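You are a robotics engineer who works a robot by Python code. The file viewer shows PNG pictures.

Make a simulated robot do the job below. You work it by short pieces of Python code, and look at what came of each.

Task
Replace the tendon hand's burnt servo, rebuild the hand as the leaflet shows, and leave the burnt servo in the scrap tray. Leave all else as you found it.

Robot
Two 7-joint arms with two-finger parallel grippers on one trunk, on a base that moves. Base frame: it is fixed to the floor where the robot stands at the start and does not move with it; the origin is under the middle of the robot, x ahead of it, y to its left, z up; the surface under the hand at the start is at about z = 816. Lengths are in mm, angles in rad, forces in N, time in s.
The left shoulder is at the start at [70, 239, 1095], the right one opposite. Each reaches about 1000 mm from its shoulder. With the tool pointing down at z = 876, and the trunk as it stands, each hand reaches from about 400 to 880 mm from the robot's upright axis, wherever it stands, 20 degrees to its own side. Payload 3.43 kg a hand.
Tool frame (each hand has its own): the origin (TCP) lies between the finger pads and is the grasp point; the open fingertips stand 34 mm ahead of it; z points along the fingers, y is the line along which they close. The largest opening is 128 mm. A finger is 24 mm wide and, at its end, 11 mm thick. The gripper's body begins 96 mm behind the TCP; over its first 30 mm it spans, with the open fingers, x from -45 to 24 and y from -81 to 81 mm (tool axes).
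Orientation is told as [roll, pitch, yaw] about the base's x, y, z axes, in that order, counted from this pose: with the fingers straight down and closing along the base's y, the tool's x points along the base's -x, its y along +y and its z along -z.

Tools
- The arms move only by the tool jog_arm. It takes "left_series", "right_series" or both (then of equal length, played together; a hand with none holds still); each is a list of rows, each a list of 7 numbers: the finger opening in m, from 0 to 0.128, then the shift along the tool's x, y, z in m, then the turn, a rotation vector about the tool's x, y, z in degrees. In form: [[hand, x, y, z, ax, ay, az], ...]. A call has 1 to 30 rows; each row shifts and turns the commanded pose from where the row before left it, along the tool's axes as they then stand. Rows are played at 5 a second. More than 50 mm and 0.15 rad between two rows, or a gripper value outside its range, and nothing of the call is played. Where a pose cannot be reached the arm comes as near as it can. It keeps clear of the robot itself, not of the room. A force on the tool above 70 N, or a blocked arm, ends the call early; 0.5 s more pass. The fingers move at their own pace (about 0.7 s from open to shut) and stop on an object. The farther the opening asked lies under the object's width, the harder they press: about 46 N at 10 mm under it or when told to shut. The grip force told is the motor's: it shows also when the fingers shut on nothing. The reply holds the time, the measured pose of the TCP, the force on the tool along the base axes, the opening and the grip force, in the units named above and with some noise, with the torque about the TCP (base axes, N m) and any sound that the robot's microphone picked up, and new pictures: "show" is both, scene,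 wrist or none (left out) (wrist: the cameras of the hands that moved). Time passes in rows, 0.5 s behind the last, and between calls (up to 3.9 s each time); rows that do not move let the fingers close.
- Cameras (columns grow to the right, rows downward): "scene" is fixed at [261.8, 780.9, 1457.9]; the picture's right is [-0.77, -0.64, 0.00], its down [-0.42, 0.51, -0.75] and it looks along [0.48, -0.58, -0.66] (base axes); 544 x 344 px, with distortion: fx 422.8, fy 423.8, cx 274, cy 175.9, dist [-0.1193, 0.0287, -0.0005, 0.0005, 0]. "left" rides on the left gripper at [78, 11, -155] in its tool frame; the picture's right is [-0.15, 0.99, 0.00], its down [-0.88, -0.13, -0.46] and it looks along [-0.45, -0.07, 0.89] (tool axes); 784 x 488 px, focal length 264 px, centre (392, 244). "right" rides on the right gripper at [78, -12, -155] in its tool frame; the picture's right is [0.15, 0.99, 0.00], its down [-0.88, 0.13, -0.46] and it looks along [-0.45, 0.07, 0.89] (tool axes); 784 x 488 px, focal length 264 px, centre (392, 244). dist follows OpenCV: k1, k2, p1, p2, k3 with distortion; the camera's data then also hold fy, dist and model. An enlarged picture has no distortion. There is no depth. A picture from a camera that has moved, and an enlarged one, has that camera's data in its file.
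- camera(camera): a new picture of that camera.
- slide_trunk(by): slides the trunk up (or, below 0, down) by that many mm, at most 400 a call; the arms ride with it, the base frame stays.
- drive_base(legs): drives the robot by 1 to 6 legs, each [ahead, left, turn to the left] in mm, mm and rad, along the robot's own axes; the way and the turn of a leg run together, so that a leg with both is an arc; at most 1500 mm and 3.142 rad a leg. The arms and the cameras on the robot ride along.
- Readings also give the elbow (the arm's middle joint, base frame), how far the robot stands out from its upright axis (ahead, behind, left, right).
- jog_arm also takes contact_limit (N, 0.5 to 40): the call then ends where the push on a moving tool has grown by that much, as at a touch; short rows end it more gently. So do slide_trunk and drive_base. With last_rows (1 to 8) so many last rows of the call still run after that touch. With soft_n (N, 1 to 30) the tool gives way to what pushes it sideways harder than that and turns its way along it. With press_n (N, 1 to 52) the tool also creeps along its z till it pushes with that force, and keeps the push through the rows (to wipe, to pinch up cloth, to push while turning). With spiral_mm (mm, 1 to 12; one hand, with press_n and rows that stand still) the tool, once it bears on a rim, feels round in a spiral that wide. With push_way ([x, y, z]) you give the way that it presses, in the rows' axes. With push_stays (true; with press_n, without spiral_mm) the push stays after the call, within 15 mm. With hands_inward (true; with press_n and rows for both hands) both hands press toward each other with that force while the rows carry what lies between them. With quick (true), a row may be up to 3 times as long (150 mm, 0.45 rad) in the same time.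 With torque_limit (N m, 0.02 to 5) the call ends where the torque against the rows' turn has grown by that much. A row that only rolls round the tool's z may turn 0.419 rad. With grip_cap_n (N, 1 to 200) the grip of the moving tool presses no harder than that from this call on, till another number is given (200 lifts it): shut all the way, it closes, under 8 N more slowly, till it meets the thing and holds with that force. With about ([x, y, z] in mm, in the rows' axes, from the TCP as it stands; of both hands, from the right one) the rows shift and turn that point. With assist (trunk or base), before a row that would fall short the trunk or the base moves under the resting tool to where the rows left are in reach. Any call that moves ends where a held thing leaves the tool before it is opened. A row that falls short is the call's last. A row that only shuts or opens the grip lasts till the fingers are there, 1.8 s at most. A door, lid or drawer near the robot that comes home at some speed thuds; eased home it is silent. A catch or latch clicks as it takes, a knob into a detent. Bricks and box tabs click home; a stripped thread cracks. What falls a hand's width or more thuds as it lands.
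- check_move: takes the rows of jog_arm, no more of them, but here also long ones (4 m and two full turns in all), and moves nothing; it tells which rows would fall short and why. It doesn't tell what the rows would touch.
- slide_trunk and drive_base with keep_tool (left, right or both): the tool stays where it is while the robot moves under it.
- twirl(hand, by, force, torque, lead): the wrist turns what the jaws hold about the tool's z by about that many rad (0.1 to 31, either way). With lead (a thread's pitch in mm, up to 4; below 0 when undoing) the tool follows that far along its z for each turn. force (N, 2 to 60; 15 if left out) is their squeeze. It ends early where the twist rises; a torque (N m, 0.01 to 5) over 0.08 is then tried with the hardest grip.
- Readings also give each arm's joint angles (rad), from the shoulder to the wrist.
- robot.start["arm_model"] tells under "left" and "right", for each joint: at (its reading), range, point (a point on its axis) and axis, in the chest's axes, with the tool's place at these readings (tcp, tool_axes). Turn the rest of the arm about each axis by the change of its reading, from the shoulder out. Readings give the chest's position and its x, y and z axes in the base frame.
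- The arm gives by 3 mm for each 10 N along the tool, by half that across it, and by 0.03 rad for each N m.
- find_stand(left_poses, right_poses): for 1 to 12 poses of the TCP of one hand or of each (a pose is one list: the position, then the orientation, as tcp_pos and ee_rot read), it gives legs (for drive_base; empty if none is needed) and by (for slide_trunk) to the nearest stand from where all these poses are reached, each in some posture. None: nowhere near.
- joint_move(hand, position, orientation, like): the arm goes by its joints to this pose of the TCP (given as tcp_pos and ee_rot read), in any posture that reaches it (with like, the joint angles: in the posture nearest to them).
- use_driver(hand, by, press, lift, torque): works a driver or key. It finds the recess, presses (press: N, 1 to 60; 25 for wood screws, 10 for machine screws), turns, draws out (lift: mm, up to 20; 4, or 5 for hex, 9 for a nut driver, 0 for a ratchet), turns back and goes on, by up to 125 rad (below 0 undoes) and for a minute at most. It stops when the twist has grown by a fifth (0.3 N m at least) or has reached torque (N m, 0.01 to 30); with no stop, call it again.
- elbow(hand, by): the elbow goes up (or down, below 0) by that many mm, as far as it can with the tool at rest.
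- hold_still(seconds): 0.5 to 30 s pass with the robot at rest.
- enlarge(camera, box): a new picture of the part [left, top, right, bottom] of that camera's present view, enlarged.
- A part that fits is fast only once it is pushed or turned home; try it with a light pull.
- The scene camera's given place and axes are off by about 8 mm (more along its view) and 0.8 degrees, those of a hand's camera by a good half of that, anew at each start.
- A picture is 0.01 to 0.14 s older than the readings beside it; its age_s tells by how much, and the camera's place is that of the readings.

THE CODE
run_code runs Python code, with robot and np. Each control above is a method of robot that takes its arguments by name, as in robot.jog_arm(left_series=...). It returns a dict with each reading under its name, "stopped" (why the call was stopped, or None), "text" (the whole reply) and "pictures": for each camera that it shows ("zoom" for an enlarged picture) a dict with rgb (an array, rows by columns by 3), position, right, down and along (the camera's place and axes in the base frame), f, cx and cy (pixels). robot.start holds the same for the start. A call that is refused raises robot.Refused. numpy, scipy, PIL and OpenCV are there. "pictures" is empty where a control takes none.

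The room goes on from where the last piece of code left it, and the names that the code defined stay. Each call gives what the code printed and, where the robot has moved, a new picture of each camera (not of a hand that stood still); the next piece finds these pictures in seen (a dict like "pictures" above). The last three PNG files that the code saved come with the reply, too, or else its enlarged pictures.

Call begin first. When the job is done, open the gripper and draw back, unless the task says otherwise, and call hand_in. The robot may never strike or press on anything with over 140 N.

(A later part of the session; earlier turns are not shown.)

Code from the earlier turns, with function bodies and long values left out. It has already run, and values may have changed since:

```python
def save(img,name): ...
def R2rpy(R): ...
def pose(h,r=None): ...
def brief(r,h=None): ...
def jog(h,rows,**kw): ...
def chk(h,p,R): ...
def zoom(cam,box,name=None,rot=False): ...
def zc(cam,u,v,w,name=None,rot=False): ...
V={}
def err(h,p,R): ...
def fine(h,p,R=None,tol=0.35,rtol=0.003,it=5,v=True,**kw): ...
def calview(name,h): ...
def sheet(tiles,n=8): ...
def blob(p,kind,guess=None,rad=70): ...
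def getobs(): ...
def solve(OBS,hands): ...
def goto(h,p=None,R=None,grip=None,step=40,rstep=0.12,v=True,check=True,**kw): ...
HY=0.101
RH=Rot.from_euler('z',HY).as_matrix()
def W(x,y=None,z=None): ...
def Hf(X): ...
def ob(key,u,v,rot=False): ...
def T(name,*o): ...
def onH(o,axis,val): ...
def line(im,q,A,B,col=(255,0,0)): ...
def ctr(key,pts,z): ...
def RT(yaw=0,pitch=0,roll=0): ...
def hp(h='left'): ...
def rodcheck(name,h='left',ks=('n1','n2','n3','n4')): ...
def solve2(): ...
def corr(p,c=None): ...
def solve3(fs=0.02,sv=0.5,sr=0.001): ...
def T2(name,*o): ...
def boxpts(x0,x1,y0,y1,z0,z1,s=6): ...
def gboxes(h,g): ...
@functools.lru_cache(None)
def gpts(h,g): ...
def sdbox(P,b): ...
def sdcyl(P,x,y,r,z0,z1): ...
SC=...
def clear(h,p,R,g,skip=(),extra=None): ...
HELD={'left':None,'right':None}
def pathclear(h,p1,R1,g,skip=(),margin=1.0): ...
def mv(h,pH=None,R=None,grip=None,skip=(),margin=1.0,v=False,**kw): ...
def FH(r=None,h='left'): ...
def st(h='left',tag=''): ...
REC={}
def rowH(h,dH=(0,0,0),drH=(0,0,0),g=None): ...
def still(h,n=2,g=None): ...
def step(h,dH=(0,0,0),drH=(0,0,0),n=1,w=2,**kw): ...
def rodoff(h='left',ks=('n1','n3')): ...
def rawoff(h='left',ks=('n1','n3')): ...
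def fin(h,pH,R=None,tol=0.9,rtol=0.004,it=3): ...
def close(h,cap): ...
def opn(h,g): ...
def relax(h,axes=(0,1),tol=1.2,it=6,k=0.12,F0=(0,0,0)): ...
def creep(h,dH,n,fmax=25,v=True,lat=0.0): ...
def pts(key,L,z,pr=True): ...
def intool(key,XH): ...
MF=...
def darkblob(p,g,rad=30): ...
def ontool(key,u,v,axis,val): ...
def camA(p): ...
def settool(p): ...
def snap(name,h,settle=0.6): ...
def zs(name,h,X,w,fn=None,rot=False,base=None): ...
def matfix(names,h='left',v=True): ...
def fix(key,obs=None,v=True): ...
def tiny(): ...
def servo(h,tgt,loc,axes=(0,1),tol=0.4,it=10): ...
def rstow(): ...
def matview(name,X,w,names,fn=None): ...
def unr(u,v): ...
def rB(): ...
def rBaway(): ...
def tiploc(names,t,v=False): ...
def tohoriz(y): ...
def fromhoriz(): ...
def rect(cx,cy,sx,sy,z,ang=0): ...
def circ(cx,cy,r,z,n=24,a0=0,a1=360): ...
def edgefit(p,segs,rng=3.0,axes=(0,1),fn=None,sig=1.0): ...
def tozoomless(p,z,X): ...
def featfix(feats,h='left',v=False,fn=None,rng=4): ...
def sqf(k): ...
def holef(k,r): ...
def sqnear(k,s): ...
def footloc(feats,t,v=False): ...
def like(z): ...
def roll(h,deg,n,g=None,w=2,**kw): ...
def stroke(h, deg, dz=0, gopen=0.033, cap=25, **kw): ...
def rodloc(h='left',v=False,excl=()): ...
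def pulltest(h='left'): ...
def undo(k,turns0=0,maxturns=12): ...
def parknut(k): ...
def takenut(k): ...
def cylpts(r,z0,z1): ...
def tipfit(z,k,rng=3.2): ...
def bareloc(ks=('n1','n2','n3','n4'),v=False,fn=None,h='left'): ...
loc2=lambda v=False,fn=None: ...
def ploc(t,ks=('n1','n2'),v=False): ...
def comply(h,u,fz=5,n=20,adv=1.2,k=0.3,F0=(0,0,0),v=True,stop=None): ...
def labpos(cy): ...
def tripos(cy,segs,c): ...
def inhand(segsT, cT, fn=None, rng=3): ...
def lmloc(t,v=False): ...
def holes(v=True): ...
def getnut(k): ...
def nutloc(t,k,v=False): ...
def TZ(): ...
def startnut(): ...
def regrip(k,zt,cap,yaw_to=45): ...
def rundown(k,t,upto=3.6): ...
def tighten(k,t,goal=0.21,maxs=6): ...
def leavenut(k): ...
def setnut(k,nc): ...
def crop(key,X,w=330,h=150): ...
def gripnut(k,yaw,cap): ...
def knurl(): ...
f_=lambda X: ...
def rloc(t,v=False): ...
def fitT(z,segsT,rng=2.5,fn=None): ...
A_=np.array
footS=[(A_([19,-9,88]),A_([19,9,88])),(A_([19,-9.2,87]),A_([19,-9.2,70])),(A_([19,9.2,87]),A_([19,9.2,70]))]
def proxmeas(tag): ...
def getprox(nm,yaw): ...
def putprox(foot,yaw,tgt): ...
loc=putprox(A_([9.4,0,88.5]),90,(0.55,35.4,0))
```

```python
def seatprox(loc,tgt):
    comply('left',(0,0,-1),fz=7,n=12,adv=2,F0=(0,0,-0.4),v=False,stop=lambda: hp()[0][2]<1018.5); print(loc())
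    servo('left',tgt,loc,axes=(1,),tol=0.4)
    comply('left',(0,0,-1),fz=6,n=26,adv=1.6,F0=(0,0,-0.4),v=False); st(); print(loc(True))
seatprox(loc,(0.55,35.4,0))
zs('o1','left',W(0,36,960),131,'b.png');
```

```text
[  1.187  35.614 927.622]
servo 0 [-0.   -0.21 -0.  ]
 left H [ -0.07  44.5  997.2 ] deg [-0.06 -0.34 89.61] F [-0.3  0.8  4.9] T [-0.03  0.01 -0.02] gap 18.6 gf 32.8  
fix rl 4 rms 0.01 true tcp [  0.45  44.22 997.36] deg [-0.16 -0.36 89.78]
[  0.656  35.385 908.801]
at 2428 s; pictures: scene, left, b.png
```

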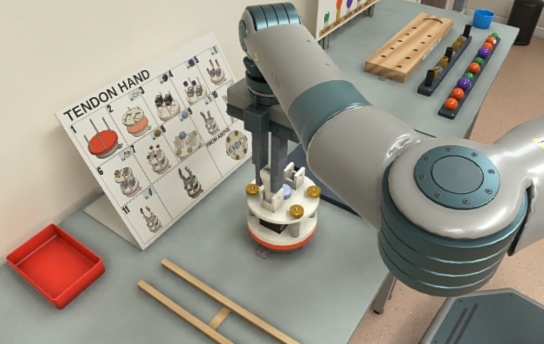

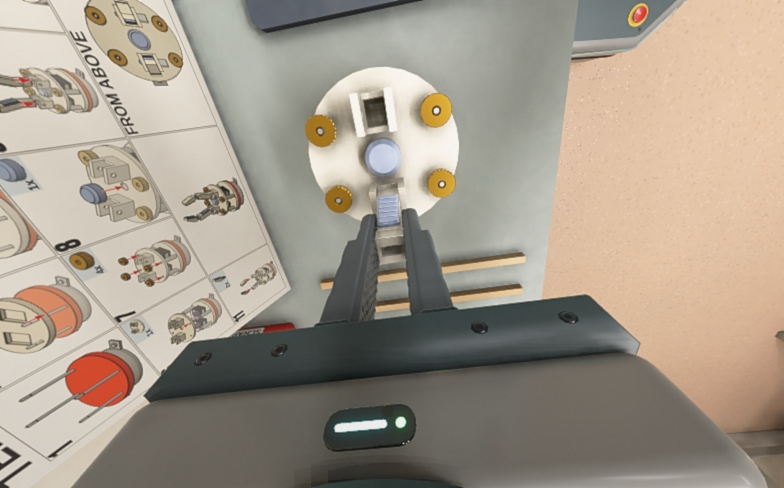

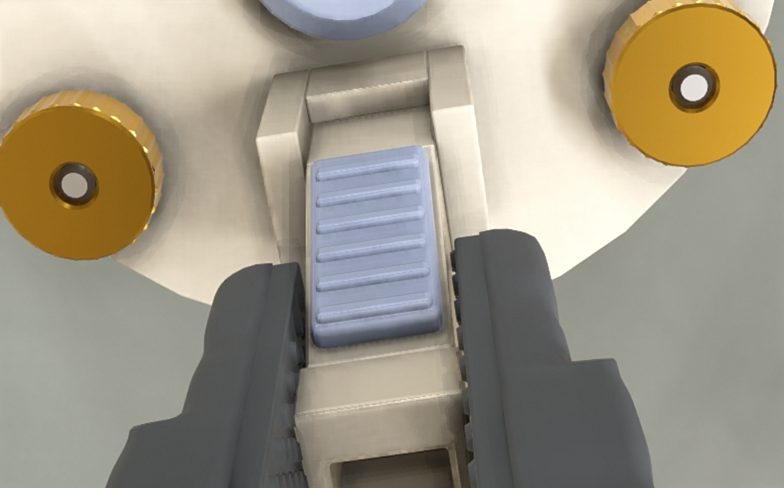

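```python
relax('left',(0,1,2),tol=1.2,k=0.25,F0=(0,0,0.5)); opn('left',0.038); HELD['left']=None; step('left',(0,0,60),n=2); SC['proxL']=('b',(-10,10,25,59.5,942,1000))
mv('left',(30,-60,1070),RT(0)); mv('left',(60,-230,1030),RT(-90)); m=getprox('proxR',-90)
```

```text
relaxed 3 left H [  1.49  45.95 997.3 ] deg [-0.06 -0.34 89.61] F [ 0.4 -0.5  0.8] T [ 0.01 -0.03  0.03] gap 18.6 gf 33.3  
 left H [  70.56 -255.35  892.5 ] deg [ -0.17   0.06 -89.95] F [ 0.3  0.2 -0.2] T [0.   0.   0.03] gap 37.8 gf 0.1  
open ((array([-1.93, -0.07, -0.  ]), 3.2), (array([-0.28, -0.19,  0.  ]), 3.6))
relaxed 0 left H [  69.55 -254.34  892.  ] deg [  0.17   0.   -90.01] F [-0.2  0.2 -0.2] T [ 0.    0.   -0.03] gap 19.0 gf 32.2  
 left H [  70.28 -254.11  934.8 ] deg [  0.17   0.11 -90.01] F [-0.  -0.1 -0. ] T [-0.01  0.01 -0.02] gap 19.0 gf 32.3  
held ((array([0.35, 0.65, 0.  ]), 4.5), (array([-0.58, -0.67, -0.  ]), 2.9))
at 2457 s; pictures: scene, left, a.png, b.png
```

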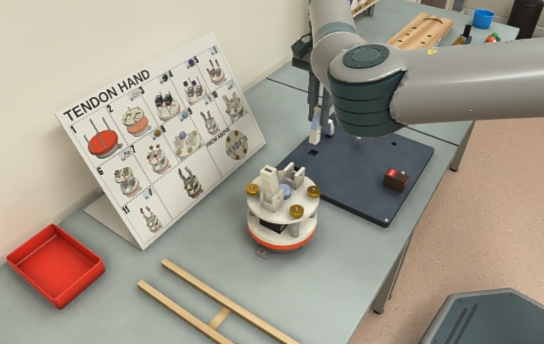

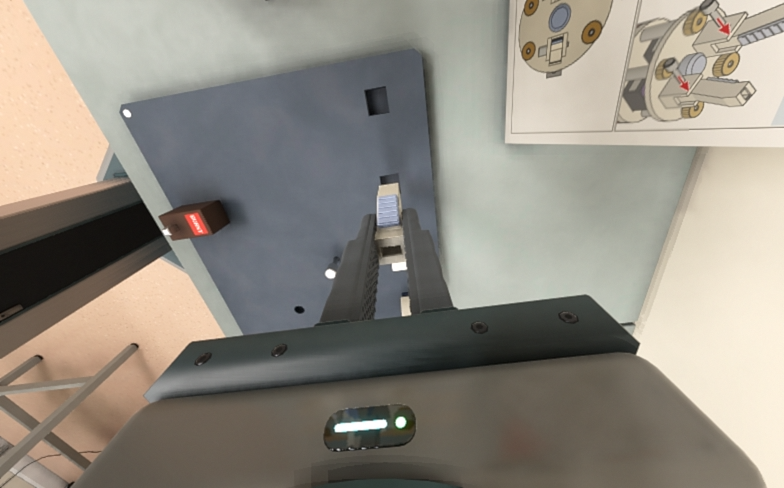

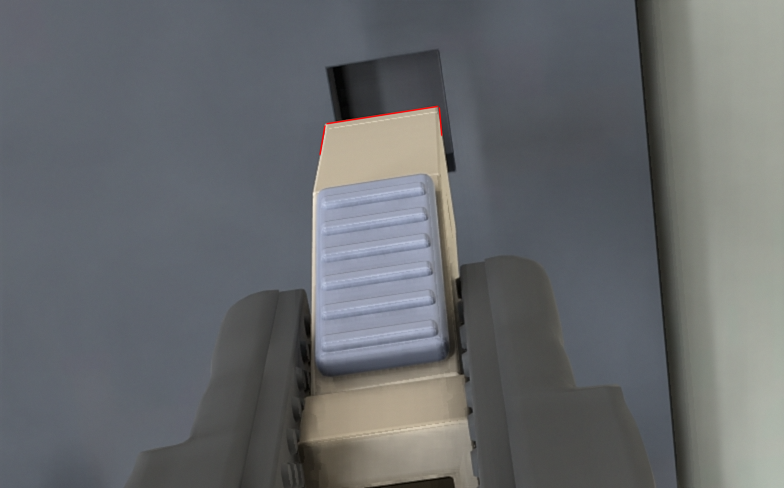

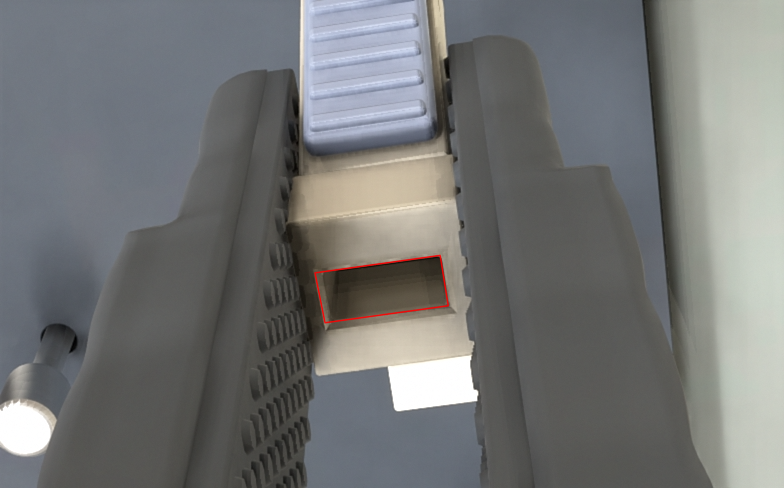

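```python
print(SC)
print(HELD.keys(), [ (k, None if v is None else np.shape(v)) for k,v in HELD.items()])
print(list(REC.keys()))
print(list(V.keys()))
```

```text
{'table': ('b', (-215, 600, -1500, 1500, 700, 806)), 'mat': ('b', (-178, 118, -443, -128, 800, 816)), 'base': ('c', (0, 0, 68, 800, 853.5)), 'leaflet': ('b', (190, 400, -205, 215, 800, 900)), 'leaflet2': ('b', (225, 400, -205, 215, 900, 1090)), 'rack': ('b', (-180, 145, 170, 275, 800, 822)), 'servoR': ('b', (-23, 23, -44, -16, 853, 880.6)), 'spoolR': ('c', (-11, -30, 13, 880, 894.5)), 'spn1': ('c', (-48, -30, 8.2, 853, 899.5)), 'rodn1': ('c', (-48, -30, 3, 853, 920.7)), 'spn2': ('c', (-48, 30, 8.2, 853, 899.5)), 'rodn2': ('c', (-48, 30, 3, 853, 920.7)), 'spn3': ('c', (48, -30, 8.2, 853, 899.5)), 'rodn3': ('c', (48, -30, 3, 853, 920.7)), 'spn4': ('c', (48, 30, 8.2, 853, 899.5)), 'rodn4': ('c', (48, 30, 3, 853, 920.7)), 'tipRp': ('b', (61, 79, -336, -306, 816, 876)), 'tipLp': ('b', (61, 79, -416, -386, 816, 876)), 'pinRp': ('c', (-10, -396, 10, 816, 851)), 'pinLp': ('c', (-10, -326, 10, 816, 851)), 'burntp': ('b', (-164, -116, -260, -230, 816, 864)), 'servoL': ('b', (-23, 23, 16, 44, 853, 880.6)), 'spoolL': ('c', (-11, 30, 13, 880, 894.5)), 'palm': ('c', (0, 0, 68, 899.5, 908)), 'clevL': ('b', (-15.5, 15.5, 21, 51, 907, 943.5)), 'clevR': ('b', (-15.5, 15.5, -51, -21, 907, 943.5)), 'n1': ('c', (-48, -30, 13, 907, 921.4)), 'n4': ('c', (48, 30, 13, 907, 921.4)), 'n2': ('c', (-48, 30, 13, 907, 921.4)), 'n3': ('c', (48, -30, 13, 907, 921.4)), 'pad': ('c', (0, 0, 16, 907, 925)), 'proxL': ('b', (-10, 10, 25, 59.5, 942, 1000))}
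dict_keys(['left', 'right']) [('left', (370, 3)), ('right', None)]
['tipR_home', 'tipR_park', 'tipL_home', 'tipL_park', 'pinR_home', 'pinR_park', 'pinL_home', 'pinL_park', 'proxR_home', 'proxR_park', 'proxL_home', 'proxL_park', 'pad_home', 'pad_park', 'n1_park', 'n2_park', 'n3_park', 'n4_park', 'palm_home', 'palm_park', 'spool_home', 'spool_park', 'servo_home', 'burnt_park']
['top1', 'top1z', 'c0', 'c0n1', 'c0n2', 'c0n3', 'c0n4', 'c0d1', 'c0d2', 'c1', 'c1n1', 'c1n2', 'c1n3', 'c1n4', 'c1d1', 'c1d2', 'c2', 'c2n1', 'c2n2', 'c2n3', 'c2n4', 'c2d1', 'c2d2', 'c3', 'c3n1', 'c3n2', 'c3n3', 'c3n4', 'c3d1', 'c4', 'c4n1', 'c4n2', 'c4n3', 'c4n4', 'c4d1', 'c4d2', 'c5', 'c5n1', 'c5n2', 'c5n3', 'c5n4', 'c5d1', 'c5d2', 'c6', 'c6n1', 'c6n2', 'c6n3', 'c6n4', 'c6d1', 'c6d2', 's1', 's1a', 's1b', 'r1', 'r1n1', 'r1n2', 'r1n3', 'r1n4', 'r1d1', 'r1d2', 'r2', 'r2n1', 'r2n2', 'r2n3', 'r2n4', 'r2d1', 'r3', 'r3n1', 'r3n2', 'r3n3', 'r3n4', 'r3d1', 'r4', 'r4n1', 'r4n2', 'r4n3', 'r4n4', 'r4d1', 'r4d2', 'r5', 'r5n1', 'r5n2', 'r5n3', 'r5n4', 'r6', 'r6n1', 'r6n2', 'r6n3', 'r6n4', 's2a', 's2b', 'r7', 'r7n1', 'r7n2', 'r7n3', 'r7n4', 'r7d1', 's3a', 's3b', 'g1', 'g1z', 'g2', 'g2z', 'm1', 'm1a', 'm1b', 'm1c', 'k0', 'k0n1', 'k0n2', 'k0n3', 'k0n4', 'k0d2', 'k1', 'k1n1', 'k1n2', 'k1n3', 'k1n4', 'k2', 'k2n1', 'k2n2', 'k2n3', 'k2n4', 'k2d1', 'k2d2', 'k3', 'k3n1', 'k3n2', 'k3n3', 'k3n4', 'k3d1', 'ft', 'ftz', 'ft10_-1', 'ft10_1', 'ft120_-1', 'ft120_1', 'o', 'tips0', 'ref_low', 't', 'tipR_pre', 'o1', 'tmp', 'tipR_g', 'sockR', 'sl2', 'mf', 'tmp2', 'tipR_parked', 'rl', 'tipL_g', 'ns', 'ns2', 'l1', 'pinR_o', 'pinR_g', 'pinR_out', 'pinR_in', 'ph', 'pinR_parked', 'pinL_g', 'pinL_in', 'proxR_g', 'proxR_in', 'proxR_parked', 'proxL_g', 'proxL_in', 'proxL_parked', 'pad_g', 'nut0', 'nut1', 'palm0', 'palm0z', 'palm_g', 'open0',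 'open0z', 'open0L', 'spool_g', 'servo_g', 'new_in', 'va30', 'va-30', 'vb30', 'vb-30', 'spool_in', 'tmp3', 'nutE', 'of', 'ot', 'proxL2f', 'proxL2t', 'proxR2f', 'proxR2t']
at 2457 s; pictures: none, as the robot has not moved
```

```python
st('left'); st('right')
```

```text
 left H [  70.28 -254.11  934.8 ] deg [  0.17   0.11 -90.01] F [-0.  -0.1 -0. ] T [-0.01  0.01 -0.02] gap 19.0 gf 32.3  
 right H [-100.98 -702.33 1129.7 ] deg [-0.17  0.29  0.06] F [-0.   0.1 -0.4] T [-0.   -0.01  0.01] gap 127.9 gf 0.0
at 2457 s; pictures: none, as the robot has not moved
```

```python
loc=putprox(A_([9.15,-0.05,88.5]),-90,(0.3,-36.25,0)); st(); tiny()
```

```text
left H [   0.88  -42.34 1054.9 ] deg [  0.17  -0.11 -90.01] F [-1.1  0.3 -0.9] T [ 0.02 -0.   -0.03] gap 19.0 gf 32.2  
   clearance (25.5, 'clevR')
servo 2 [ 0.65  0.21 -0.  ]
servo 3 [-0.28 -0.1  -0.  ]
fix rl 4 rms 0.01 true tcp [   0.6   -45.27 1034.93] deg [  0.02  -0.02 -89.97]
[  0.582 -36.152 946.423]
[   1.8   -47.15 1034.1 ] [-0.1 -0.3  0. ]  
[   1.99  -44.26 1034.  ] [-0.1 -0.  -0.1]  
[  -0.19  -43.94 1031.1 ] [-0.3  0.2  0.2]  
[   0.07  -44.36 1030.9 ] [ 0.1  0.3 -0.2]  
[   0.5   -44.11 1028.3 ] [-0.3  0.3  0.4]  
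[   0.43  -43.8  1028.1 ] [0.2 0.1 0.3]  
[   1.66  -44.53 1028.  ] [-0.5  0.3 -0.1]  
[  -0.66  -43.69 1028.3 ] [-0.   0.   0.3]  
[ -0.181 -35.409 939.27 ]
 left H [  -0.66  -43.69 1028.3 ] deg [ -0.06   0.   -90.01] F [-0.   0.  -0.1] T [ 0.01 -0.01  0.01] gap 19.0 gf 32.9
at 2473 s; pictures: scene, left, z.png
```

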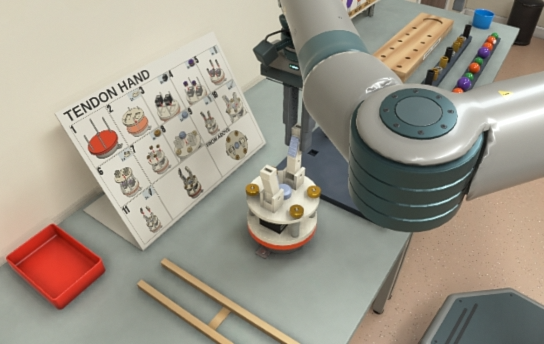

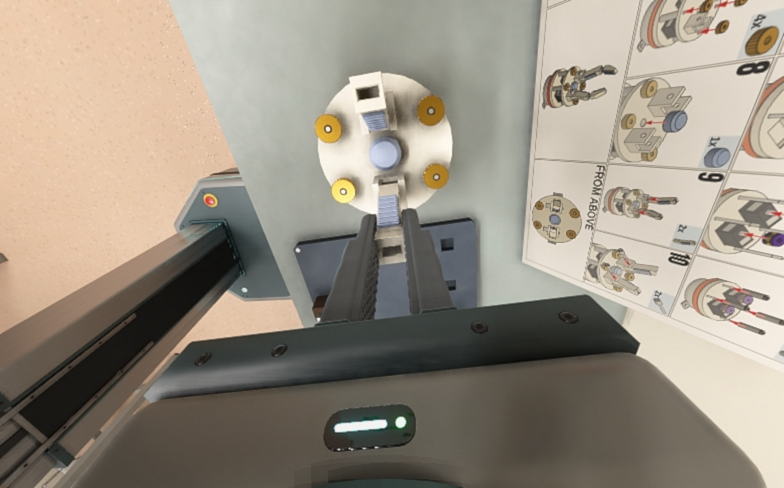

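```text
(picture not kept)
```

```python
seatprox(loc,(0.3,-36.25,0)); tiny()
```

```text
[  0.094 -35.717 929.414]
servo 2 [ 0.   -0.35 -0.  ]
 left H [  0.44 -45.71 994.3 ] deg [ -0.17   0.23 -89.95] F [0.5 0.4 6.4] T [0.09 0.05 0.  ] gap 19.0 gf 32.4  
fix rl 4 rms 0.01 true tcp [  0.38 -46.26 995.88] deg [ -0.2    0.13 -89.99]
[  0.02  -36.911 907.406]
at 2492 s; pictures: scene, left, z.png
```

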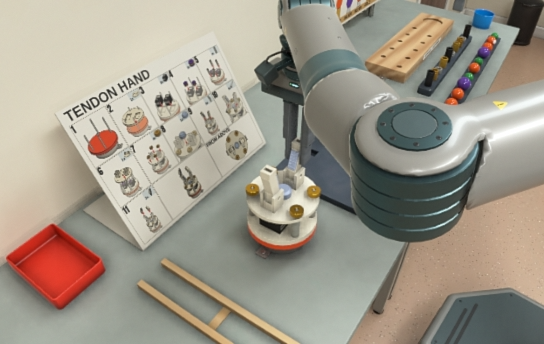

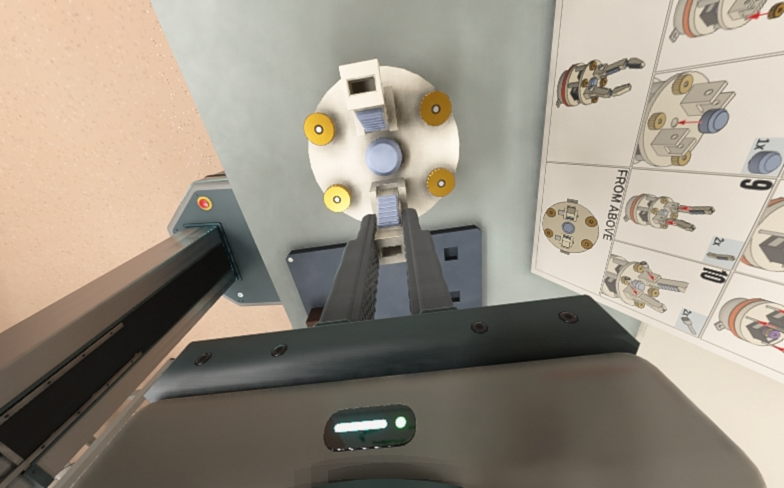

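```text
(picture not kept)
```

```python
relax('left',(0,1,2),tol=0.9,k=0.2,F0=(0,0,0.8)); print(loc(True)); print(loc())
tiny()
```

```text
relaxed 4 left H [  0.69 -46.24 995.2 ] deg [ -0.11   0.   -89.95] F [ 0.4 -0.2  0.7] T [-0.02 -0.02 -0.01] gap 19.0 gf 32.4  
fix rl 4 rms 0.01 true tcp [ -0.06 -45.92 995.93] deg [ -0.11  -0.07 -90.  ]
[ -0.28  -36.873 907.418]
[ -0.282 -36.87  907.427]
at 2496 s; pictures: scene, z.png
```

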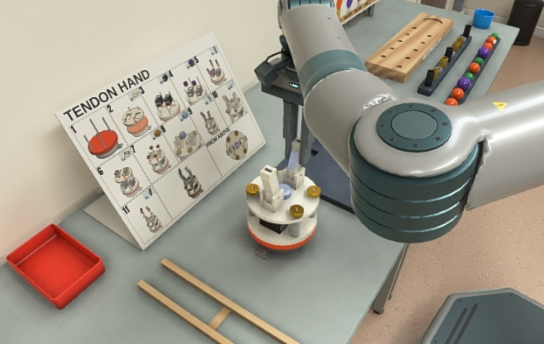

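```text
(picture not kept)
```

```python
for i in range(3):
    step('left',(0.1,0.4,0),w=3); l=loc(); print(l.round(2),FH())
    if l[1]>-36.45 or abs(FH()[1])>2.5: break
tiny()
```

```text
[ -0.28 -36.77 907.42] [ 0.5 -0.2  0.5]
[ -0.   -36.58 907.44] [-0.8 -1.4  0.1]
[  0.1  -36.56 907.44] [-0.2 -1.5  0. ]
at 2498 s; pictures: scene, z.png
```

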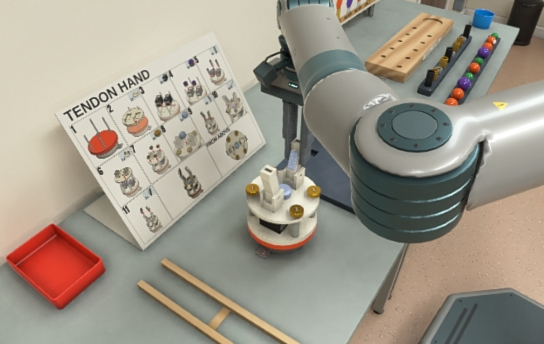

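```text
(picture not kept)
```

```python
relax('left',(0,1,2),tol=0.9,k=0.2,F0=(0,0,0.5)); print(loc())
opn('left',0.038); HELD['left']=None; st()
step('left',(0,0,60),n=3,w=3,contact_limit=4); st()
SC['proxR']=('b',(-10,10,-59.5,-25,942,1000))
rodloc(v=True)
z=zs('tmp','left',W(0,0,960),260,fn='a.png',base=V['rl'])
```

```text
relaxed 2 left H [  2.1  -45.17 996.  ] deg [ -0.11   0.17 -89.95] F [-0.3 -0.1 -0.1] T [ 0.02 -0.01 -0.01] gap 19.0 gf 32.1  
[  0.233 -36.632 907.425]
 left H [  1.83 -44.84 995.9 ] deg [ -0.11   0.06 -89.95] F [ 0.1  0.1 -0.2] T [ 0.02 -0.01 -0.03] gap 37.8 gf 0.0  
 left H [  -0.99  -43.96 1055.3 ] deg [ -0.23   0.17 -89.95] F [0.  0.4 0.4] T [-0.03 -0.01  0.02] gap 37.8 gf 0.0  
fix rl 4 rms 0.01 true tcp [  -1.14  -44.33 1054.87] deg [ -0.25   0.09 -89.98]
at 2504 s; pictures: scene, left, a.png
```

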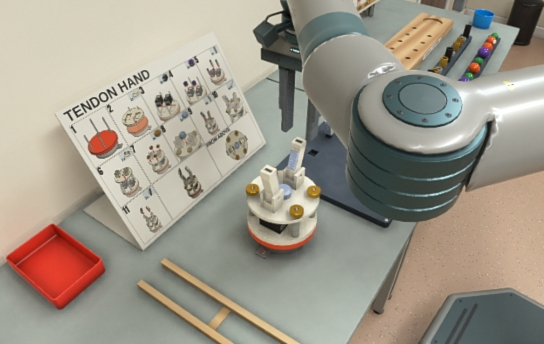

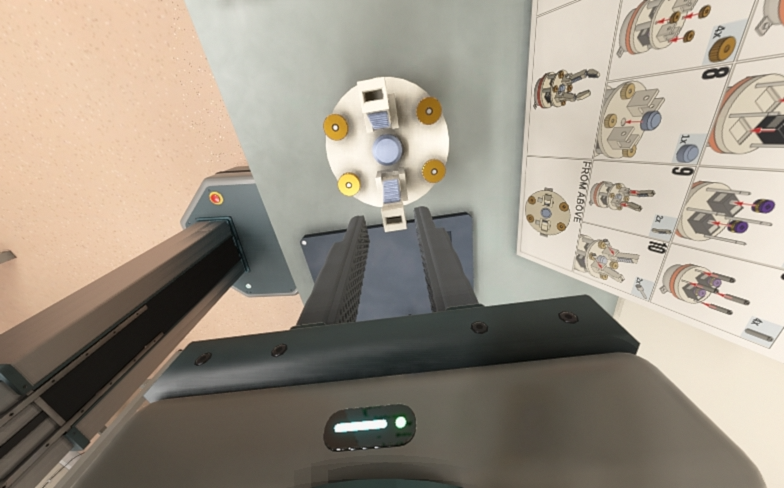

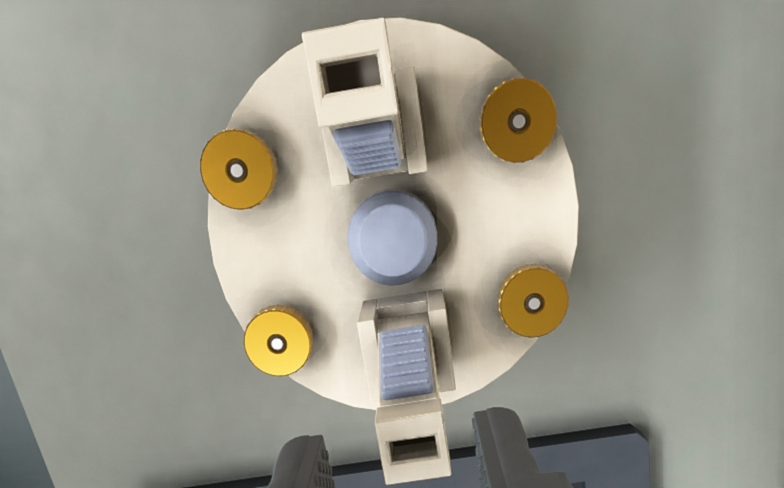

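```python
print(MF)
for k in ['pinR_home','pinL_home','pinR_park','pinL_park']:
    print(k,[(Hf(p).round(2),np.degrees(R2rpy(R)-[0,0,HY]).round(2)) for p,R in REC[k] ] if isinstance(REC[k],list) else REC[k])
save(V['pinL_in']['rgb'],'a.png'); save(V['pinL_g']['rgb'],'b.png'); save(V['pinR_parked']['rgb'],'c.png')
```

```text
{'slot1': (70, -396), 'slot2': (70, -326), 'sq1': (70, -246), 'sq2': (70, -166), 'pin1': (-10, -396), 'pin2': (-10, -326), 'padh': (-80, -396)}
pinR_home (array([556.4, 281.3, 940. ]), array([[-0.083, -0.097,  0.992],
       [-0.01 ,  0.995,  0.096],
       [-0.996, -0.002, -0.084]]))
pinL_home (array([548.7, 352.1, 940.3]), array([[-0.091, -0.1  ,  0.991],
       [-0.01 ,  0.995,  0.099],
       [-0.996, -0.001, -0.092]]))
pinR_park ((array([640.4, -71.7, 872.4]), array([[-0.992, -0.099, -0.073],
       [-0.1  ,  0.995, -0.002],
       [ 0.073,  0.005, -0.997]])), array([  -4.263, -396.458,  874.352]))
pinL_park ((array([633.7,  -2.7, 873.5]), array([[-0.992, -0.095, -0.082],
       [-0.096,  0.995, -0.003],
       [ 0.082,  0.005, -0.997]])),)
at 2504 s; pictures: a.png, b.png, c.png
```

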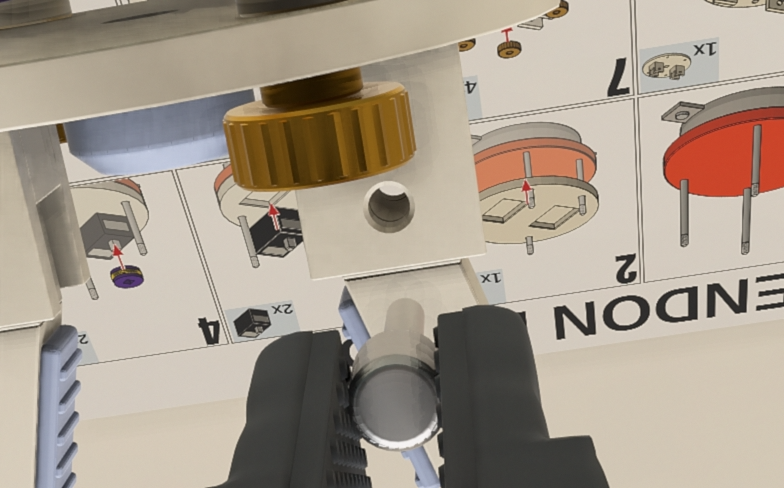

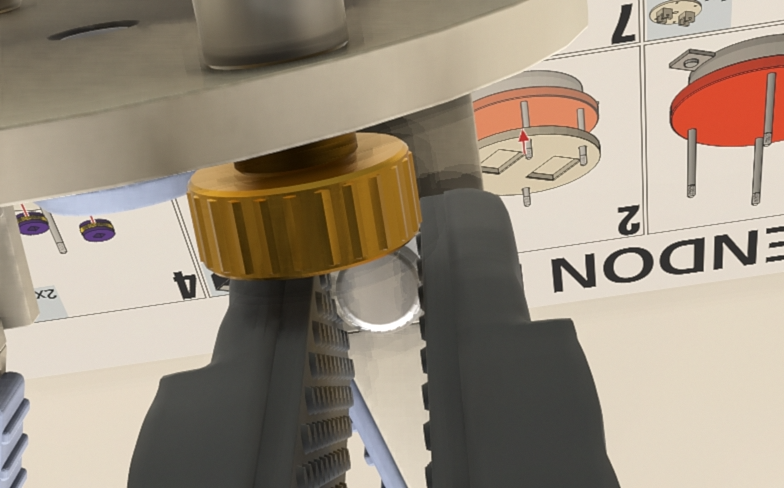

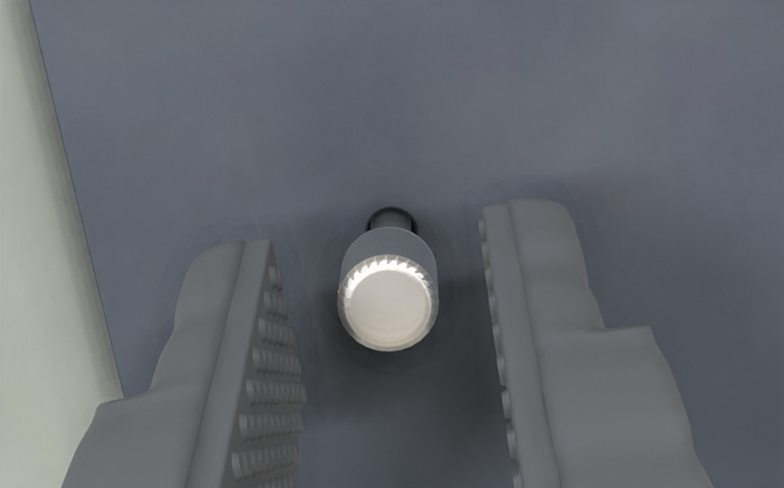

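```python
mv('left',(0,-45,1080)); mv('left',(-4,-250,1060),RT(-20,0),grip=0.026); mv('left',(-4,-325,940),RT(0,5),v=True)
fin('left',(-4,-325,895),RT(0,5),rtol=0.003); st()
print(np.degrees(R2rpy(REC['pinL_park'][0][1])-[0,0,HY]))
p=snap('o','left'); z=zs('tmp','left',W(-10,-326,845),131,fn='a.png',base=p)
```

```text
left H [  -3.87 -321.28  937.1 ] deg [ 0.52  5.21 -0.23] F [-0.3 -1.   0. ] T [ 0.04 -0.01  0.02] gap 25.9 gf 0.0  
   clearance (54.8, 'pinLp')
 left H [  -3.19 -323.56  895.7 ] deg [0.06 5.04 0.06] F [-0.2  0.3 -0.4] T [-0.02  0.01  0.01] gap 25.9 gf 0.1  
[ 0.286  4.698 -0.286]
at 2513 s; pictures: scene, left, a.png
```

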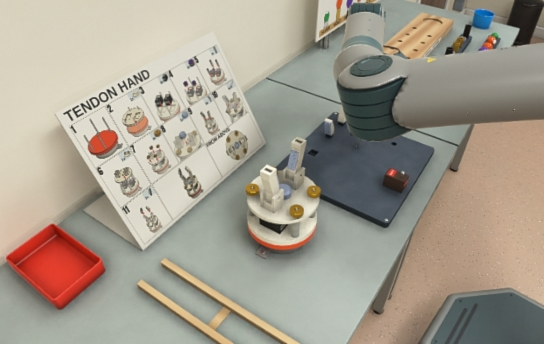

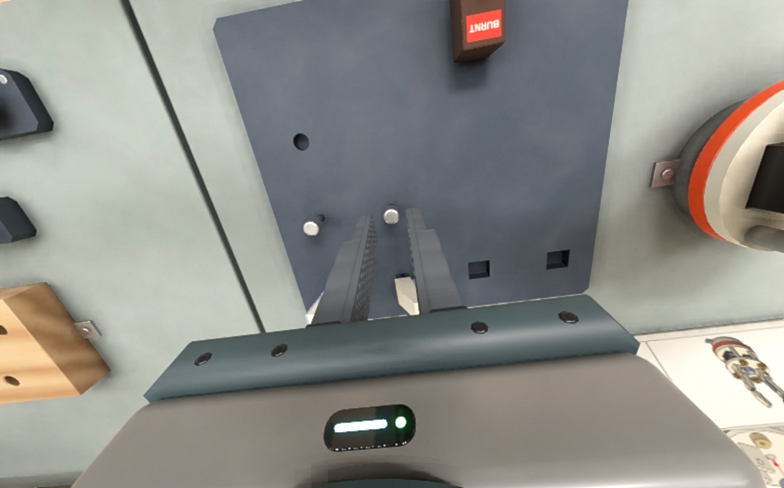

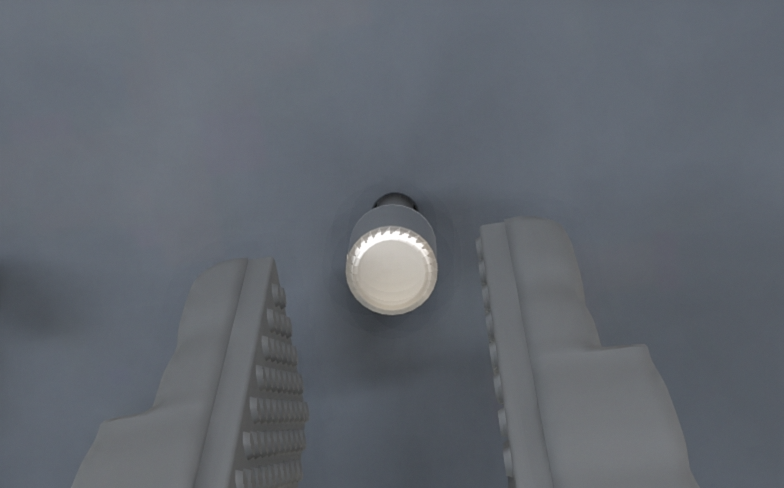

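```python
def pinpos(k,fn=None,v=True):
    featfix([holef('padh',6.3),sqf('sq1'),sqf('sq2')],v=v)
    p=V['mf']; z=zs('tmp','left',W(*MF[k],845),131,base=p); like(z)
    best=max(((edgefit(z,circ(*MF[k],r,849),4),r) for r in (5.6,5.8,6.0,6.2,6.4)),key=lambda t:t[0][1])
    (d,q),r=best; edgefit(z,circ(*MF[k],r,849),4,fn=fn)
    c=np.array([*MF[k],849])+d; t=(W(c)-p['tcp'])@p['R']
    print('head',c.round(2),'r',r,'q',round(q,2),'in tool',t.round(2),'true tcp',Hf(p['tcp']).round(2)); return c,t
c,t=pinpos('pin2','a.png')
```

```text
  feat (-80, -396, 816.8) [1.22 2.51 0.  ] q 2.59
  feat (70, -246, 816.8) [0.38 0.35 0.  ] q 5.66
  feat (70, -166, 816.8) [ 0.41 -0.28  0.  ] q 5.99
fix mf 3 rms 0.09 true tcp [  -4.01 -326.85  898.37] deg [-0.04  5.17  0.18]
head [  -9.38 -326.49  849.  ] r 6.2 q 3.3 in tool [ 0.9   0.41 49.66] true tcp [  -4.01 -326.85  898.37]
at 2513 s; pictures: a.png
```

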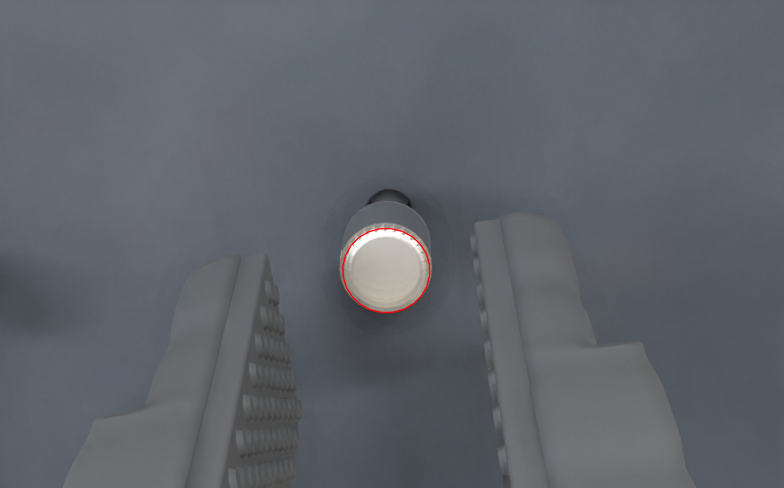

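```python
step('left',(0,0.3,-21.5),n=2,w=3,contact_limit=3); st()
c,t=pinpos('pin2','a.png')
tiny()
```

```text
left H [  -2.68 -324.41  872.1 ] deg [0.06 5.04 0.06] F [ 0.1  0.2 -0.2] T [ 0.    0.01 -0.03] gap 25.9 gf 0.1  
  feat (-80, -396, 816.8) [-0.13  2.03  0.  ] q 2.67
  feat (70, -246, 816.8) [-0.04  1.46  0.  ] q 5.78
  feat (70, -166, 816.8) [0.11 1.01 0.  ] q 6.33
fix mf 3 rms 0.07 true tcp [  -2.67 -325.77  874.59] deg [0.18 5.2  0.16]
head [  -9.11 -325.83  849.  ] r 6.2 q 3.32 in tool [ 4.09 -0.12 26.07] true tcp [  -2.67 -325.77  874.59]
at 2515 s; pictures: scene, left, a.png, z.png
```

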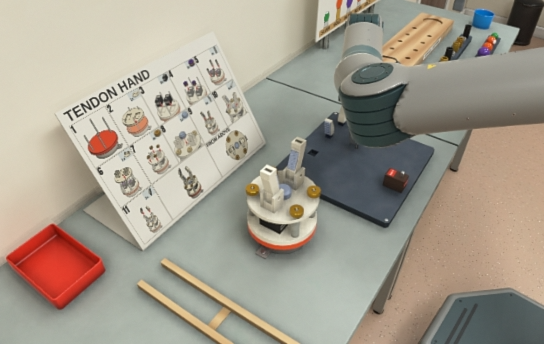

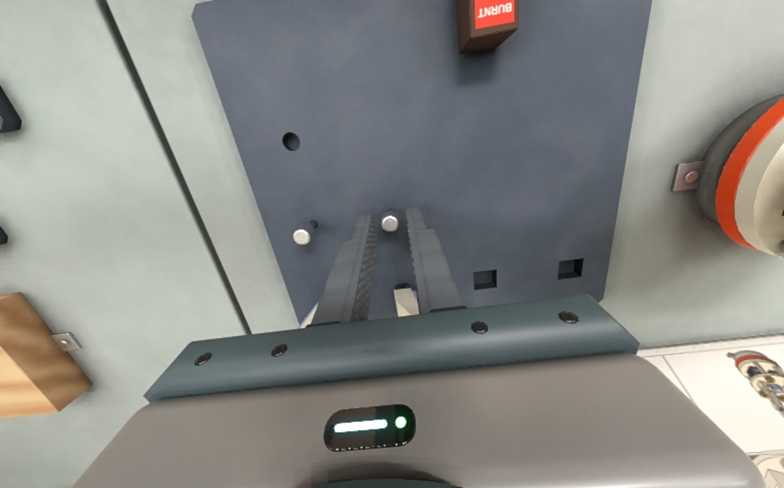

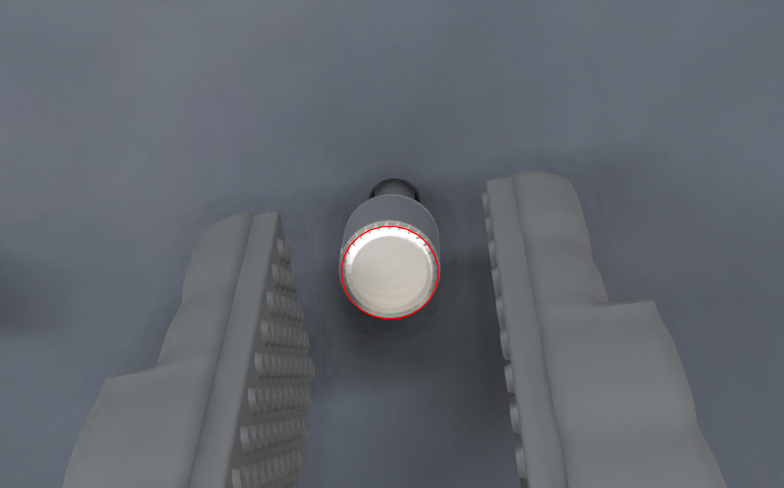

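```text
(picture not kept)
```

```python
step('left',(0,0,-1.5),w=3); close('left',45); st(); relax('left',(0,1,2),tol=1.0,k=0.2)
c,t=pinpos('pin2','a.png'); p=V['mf']; TIPL=(W(-10,-326,804.5)-p['tcp'])@p['R']; print('tip if on the hole axis',TIPL.round(2))
creep('left',(0,0,3),6,fmax=8,lat=0.2,v=True); step('left',(0,0,25),w=3); st(); del SC['pinLp']
HELD['left']=boxpts(-4,10,-6,6,20,72)
p=snap('pinL_in2','left'); z=zs('pinL_in2','left',p['tcp']+p['R']@A_([2,0,45]),131,fn='b.png',base=p)
```

```text
left H [  -3.62 -323.82  874.2 ] deg [ 0.06  5.21 -0.06] F [-0.1 -0.3 -0.2] T [ 0.01 -0.02 -0.02] gap 11.3 gf 46.1  
relaxed 0 left H [  -3.62 -323.82  874.2 ] deg [ 0.06  5.21 -0.06] F [-0.1 -0.3 -0.2] T [ 0.01 -0.02 -0.02] gap 11.3 gf 46.1  
  feat (-80, -396, 816.8) [0.35 3.32 0.  ] q 2.56
  feat (70, -246, 816.8) [-0.28  1.85  0.  ] q 5.91
  feat (70, -166, 816.8) [-0.31  1.64  0.  ] q 6.52
fix mf 3 rms 0.11 true tcp [  -3.87 -326.04  875.28] deg [0.09 5.2  0.2 ]
head [  -9.65 -326.07  849.  ] r 6.2 q 2.53 in tool [ 3.37 -0.05 26.7 ] true tcp [  -3.87 -326.04  875.28]
tip if on the hole axis [-0.32 -0.05 71.05]
[  -3.5  -324.63  875.1 ] [ 0.5 -0.1 -0.2] 11.3  
[  -3.29 -324.45  878.4 ] [ 0.8  0.3 -0.8] 11.3  
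[  -3.79 -324.5   882.5 ] [ 1.5  0.1 -0.9] 11.3  
[  -3.51 -324.73  885.6 ] [ 1.7  0.2 -0.3] 11.3  
[  -2.93 -324.89  887.9 ] [ 0.5  0.2 -0.6] 11.3  
[  -2.49 -323.53  890.9 ] [ 0.1  0.1 -0.1] 11.3  
 left H [  -4.08 -324.37  916.3 ] deg [ 0.17  5.21 -0.06] F [-0.4  0.2  0.1] T [-0.02  0.04  0.  ] gap 11.3 gf 46.0
at 2524 s; pictures: scene, left, a.png, b.png
```

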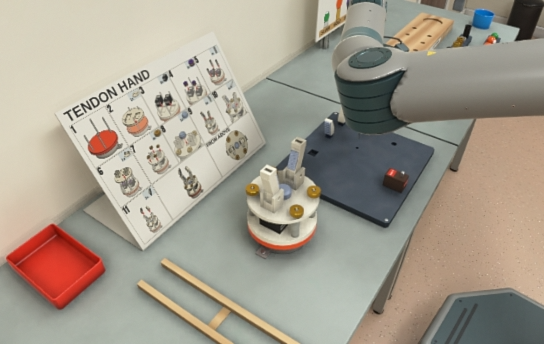

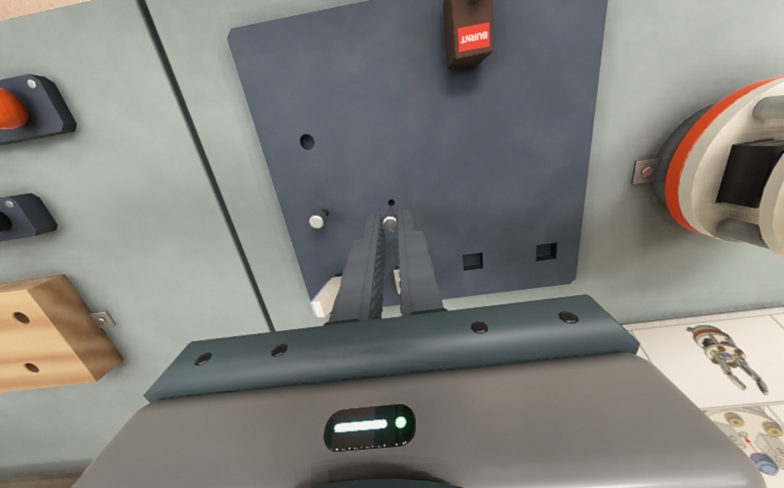

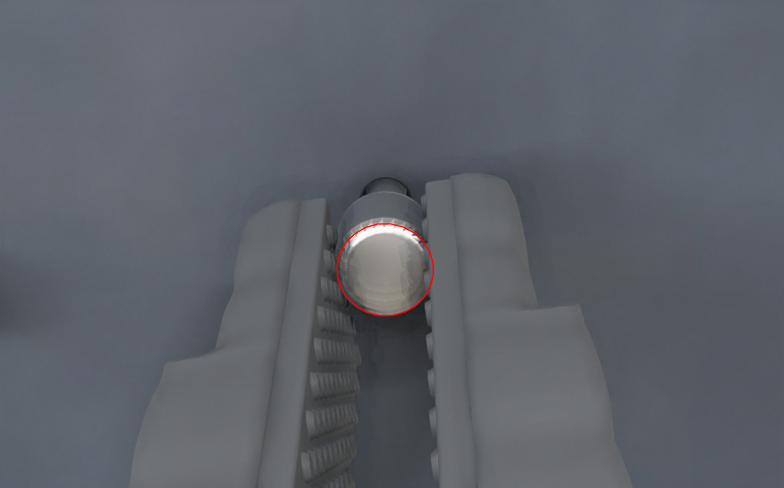

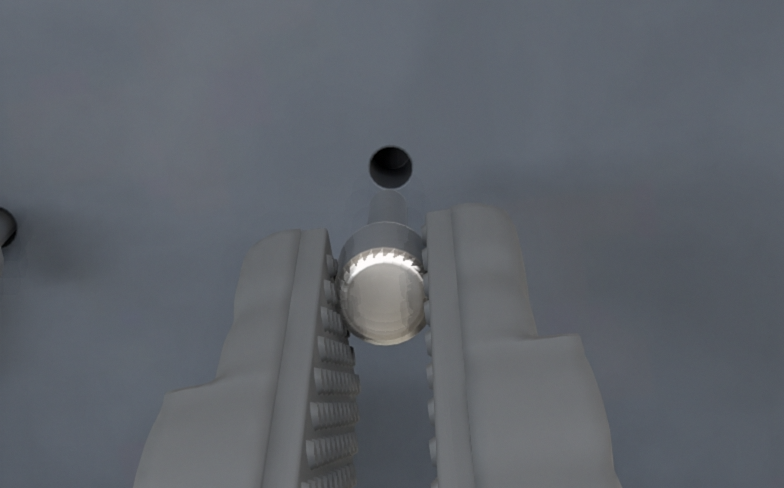

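```python
mv('left',(-4,-325,1000),RT(0,0)); tohoriz(35.4)
fin('left',(-100,35.4,950),RT(0,-85),rtol=0.003); st()
p=snap('o','left'); z=zs('t','left',W(-15,35.4,938),131,fn='a.png',rot=True,base=p)
```

```text
left H [-106.71   33.6   953.9 ] deg [  0.74 -84.97  -0.34] F [ 0.7  0.2 -0.7] T [-0.02  0.02  0.05] gap 11.3 gf 46.3  
   clearance (15.4, 'n2')
[0.438, 1.22, -1.627, 2.0, -1.141, -1.335, 2.297]
 left H [-99.97  36.64 950.8 ] deg [ -3.9  -85.14   4.18] F [ 0.1 -0.  -0.4] T [ 0.02  0.03 -0.02] gap 11.3 gf 45.6
at 2537 s; pictures: scene, right, left, a.png
```

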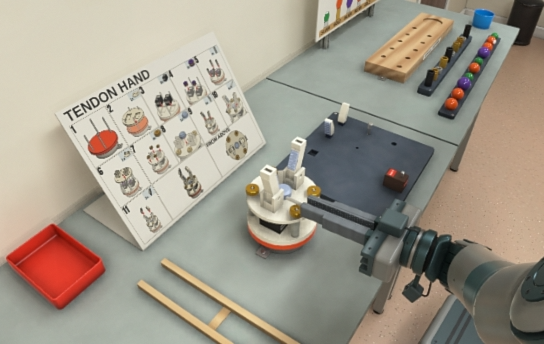

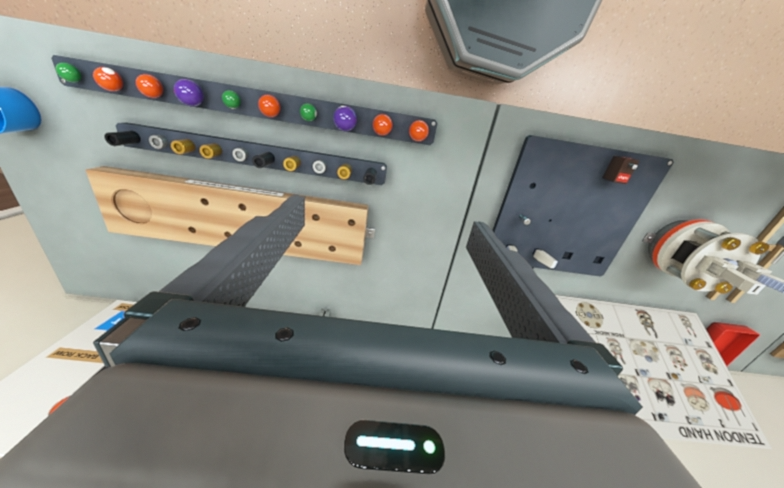

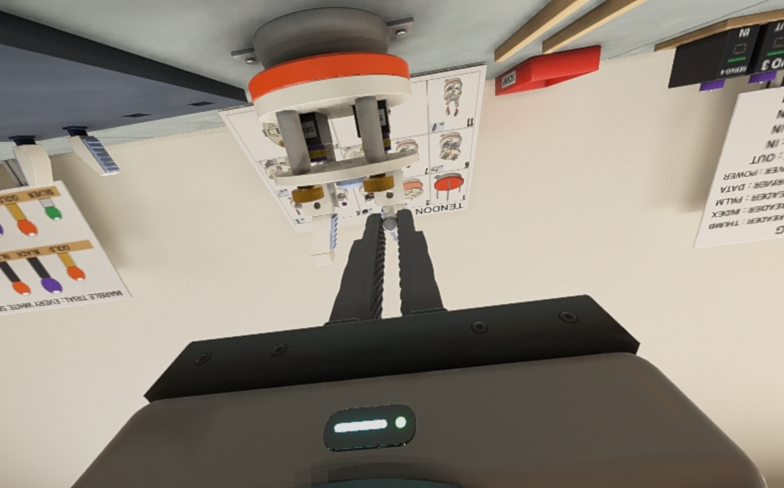

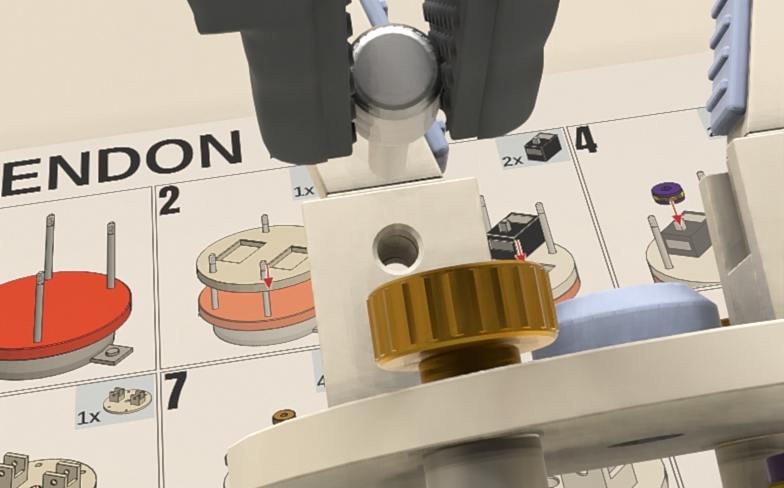

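```python
def circx(x,cy,cz,r,n=24,a0=0,a1=360):
    t=np.radians(np.linspace(a0,a1,n+1)); P=np.stack([np.full(n+1,x),cy+r*np.cos(t),cz+r*np.sin(t)],1)
    return list(zip(P[:-1],P[1:]))
def holeloc(y,fn=None,a0=0,a1=360,x=-14.7):
    p=snap('hl','left',0); z=zs('hlz','left',W(x,y,937),131,base=p)
    d,q=edgefit(z,circx(x,y,933,4.25,a0=a0,a1=a1),4,axes=(1,2),fn=fn)
    c=A_([x,y,933])+d; return c,(W(c)-z['tcp'])@z['R'],round(q,2)
print(holeloc(35.4,'a.png'))
rB(); st('right')
p=snap('o1','right'); z=zs('tmp','right',W(-30,35,940),160,fn='b.png',base=p)
```

```text
(array([-14.7 ,  35.78, 934.7 ]), array([ 9.539, -0.366, 87.691]), 2.82)
 right H [ -47.79 -234.   1012.1 ] deg [  0.   -62.11  77.98] F [-0.2  0.  -0.5] T [0.02 0.01 0.02] gap 127.9 gf 0.0
at 2543 s; pictures: scene, right, a.png, b.png
```

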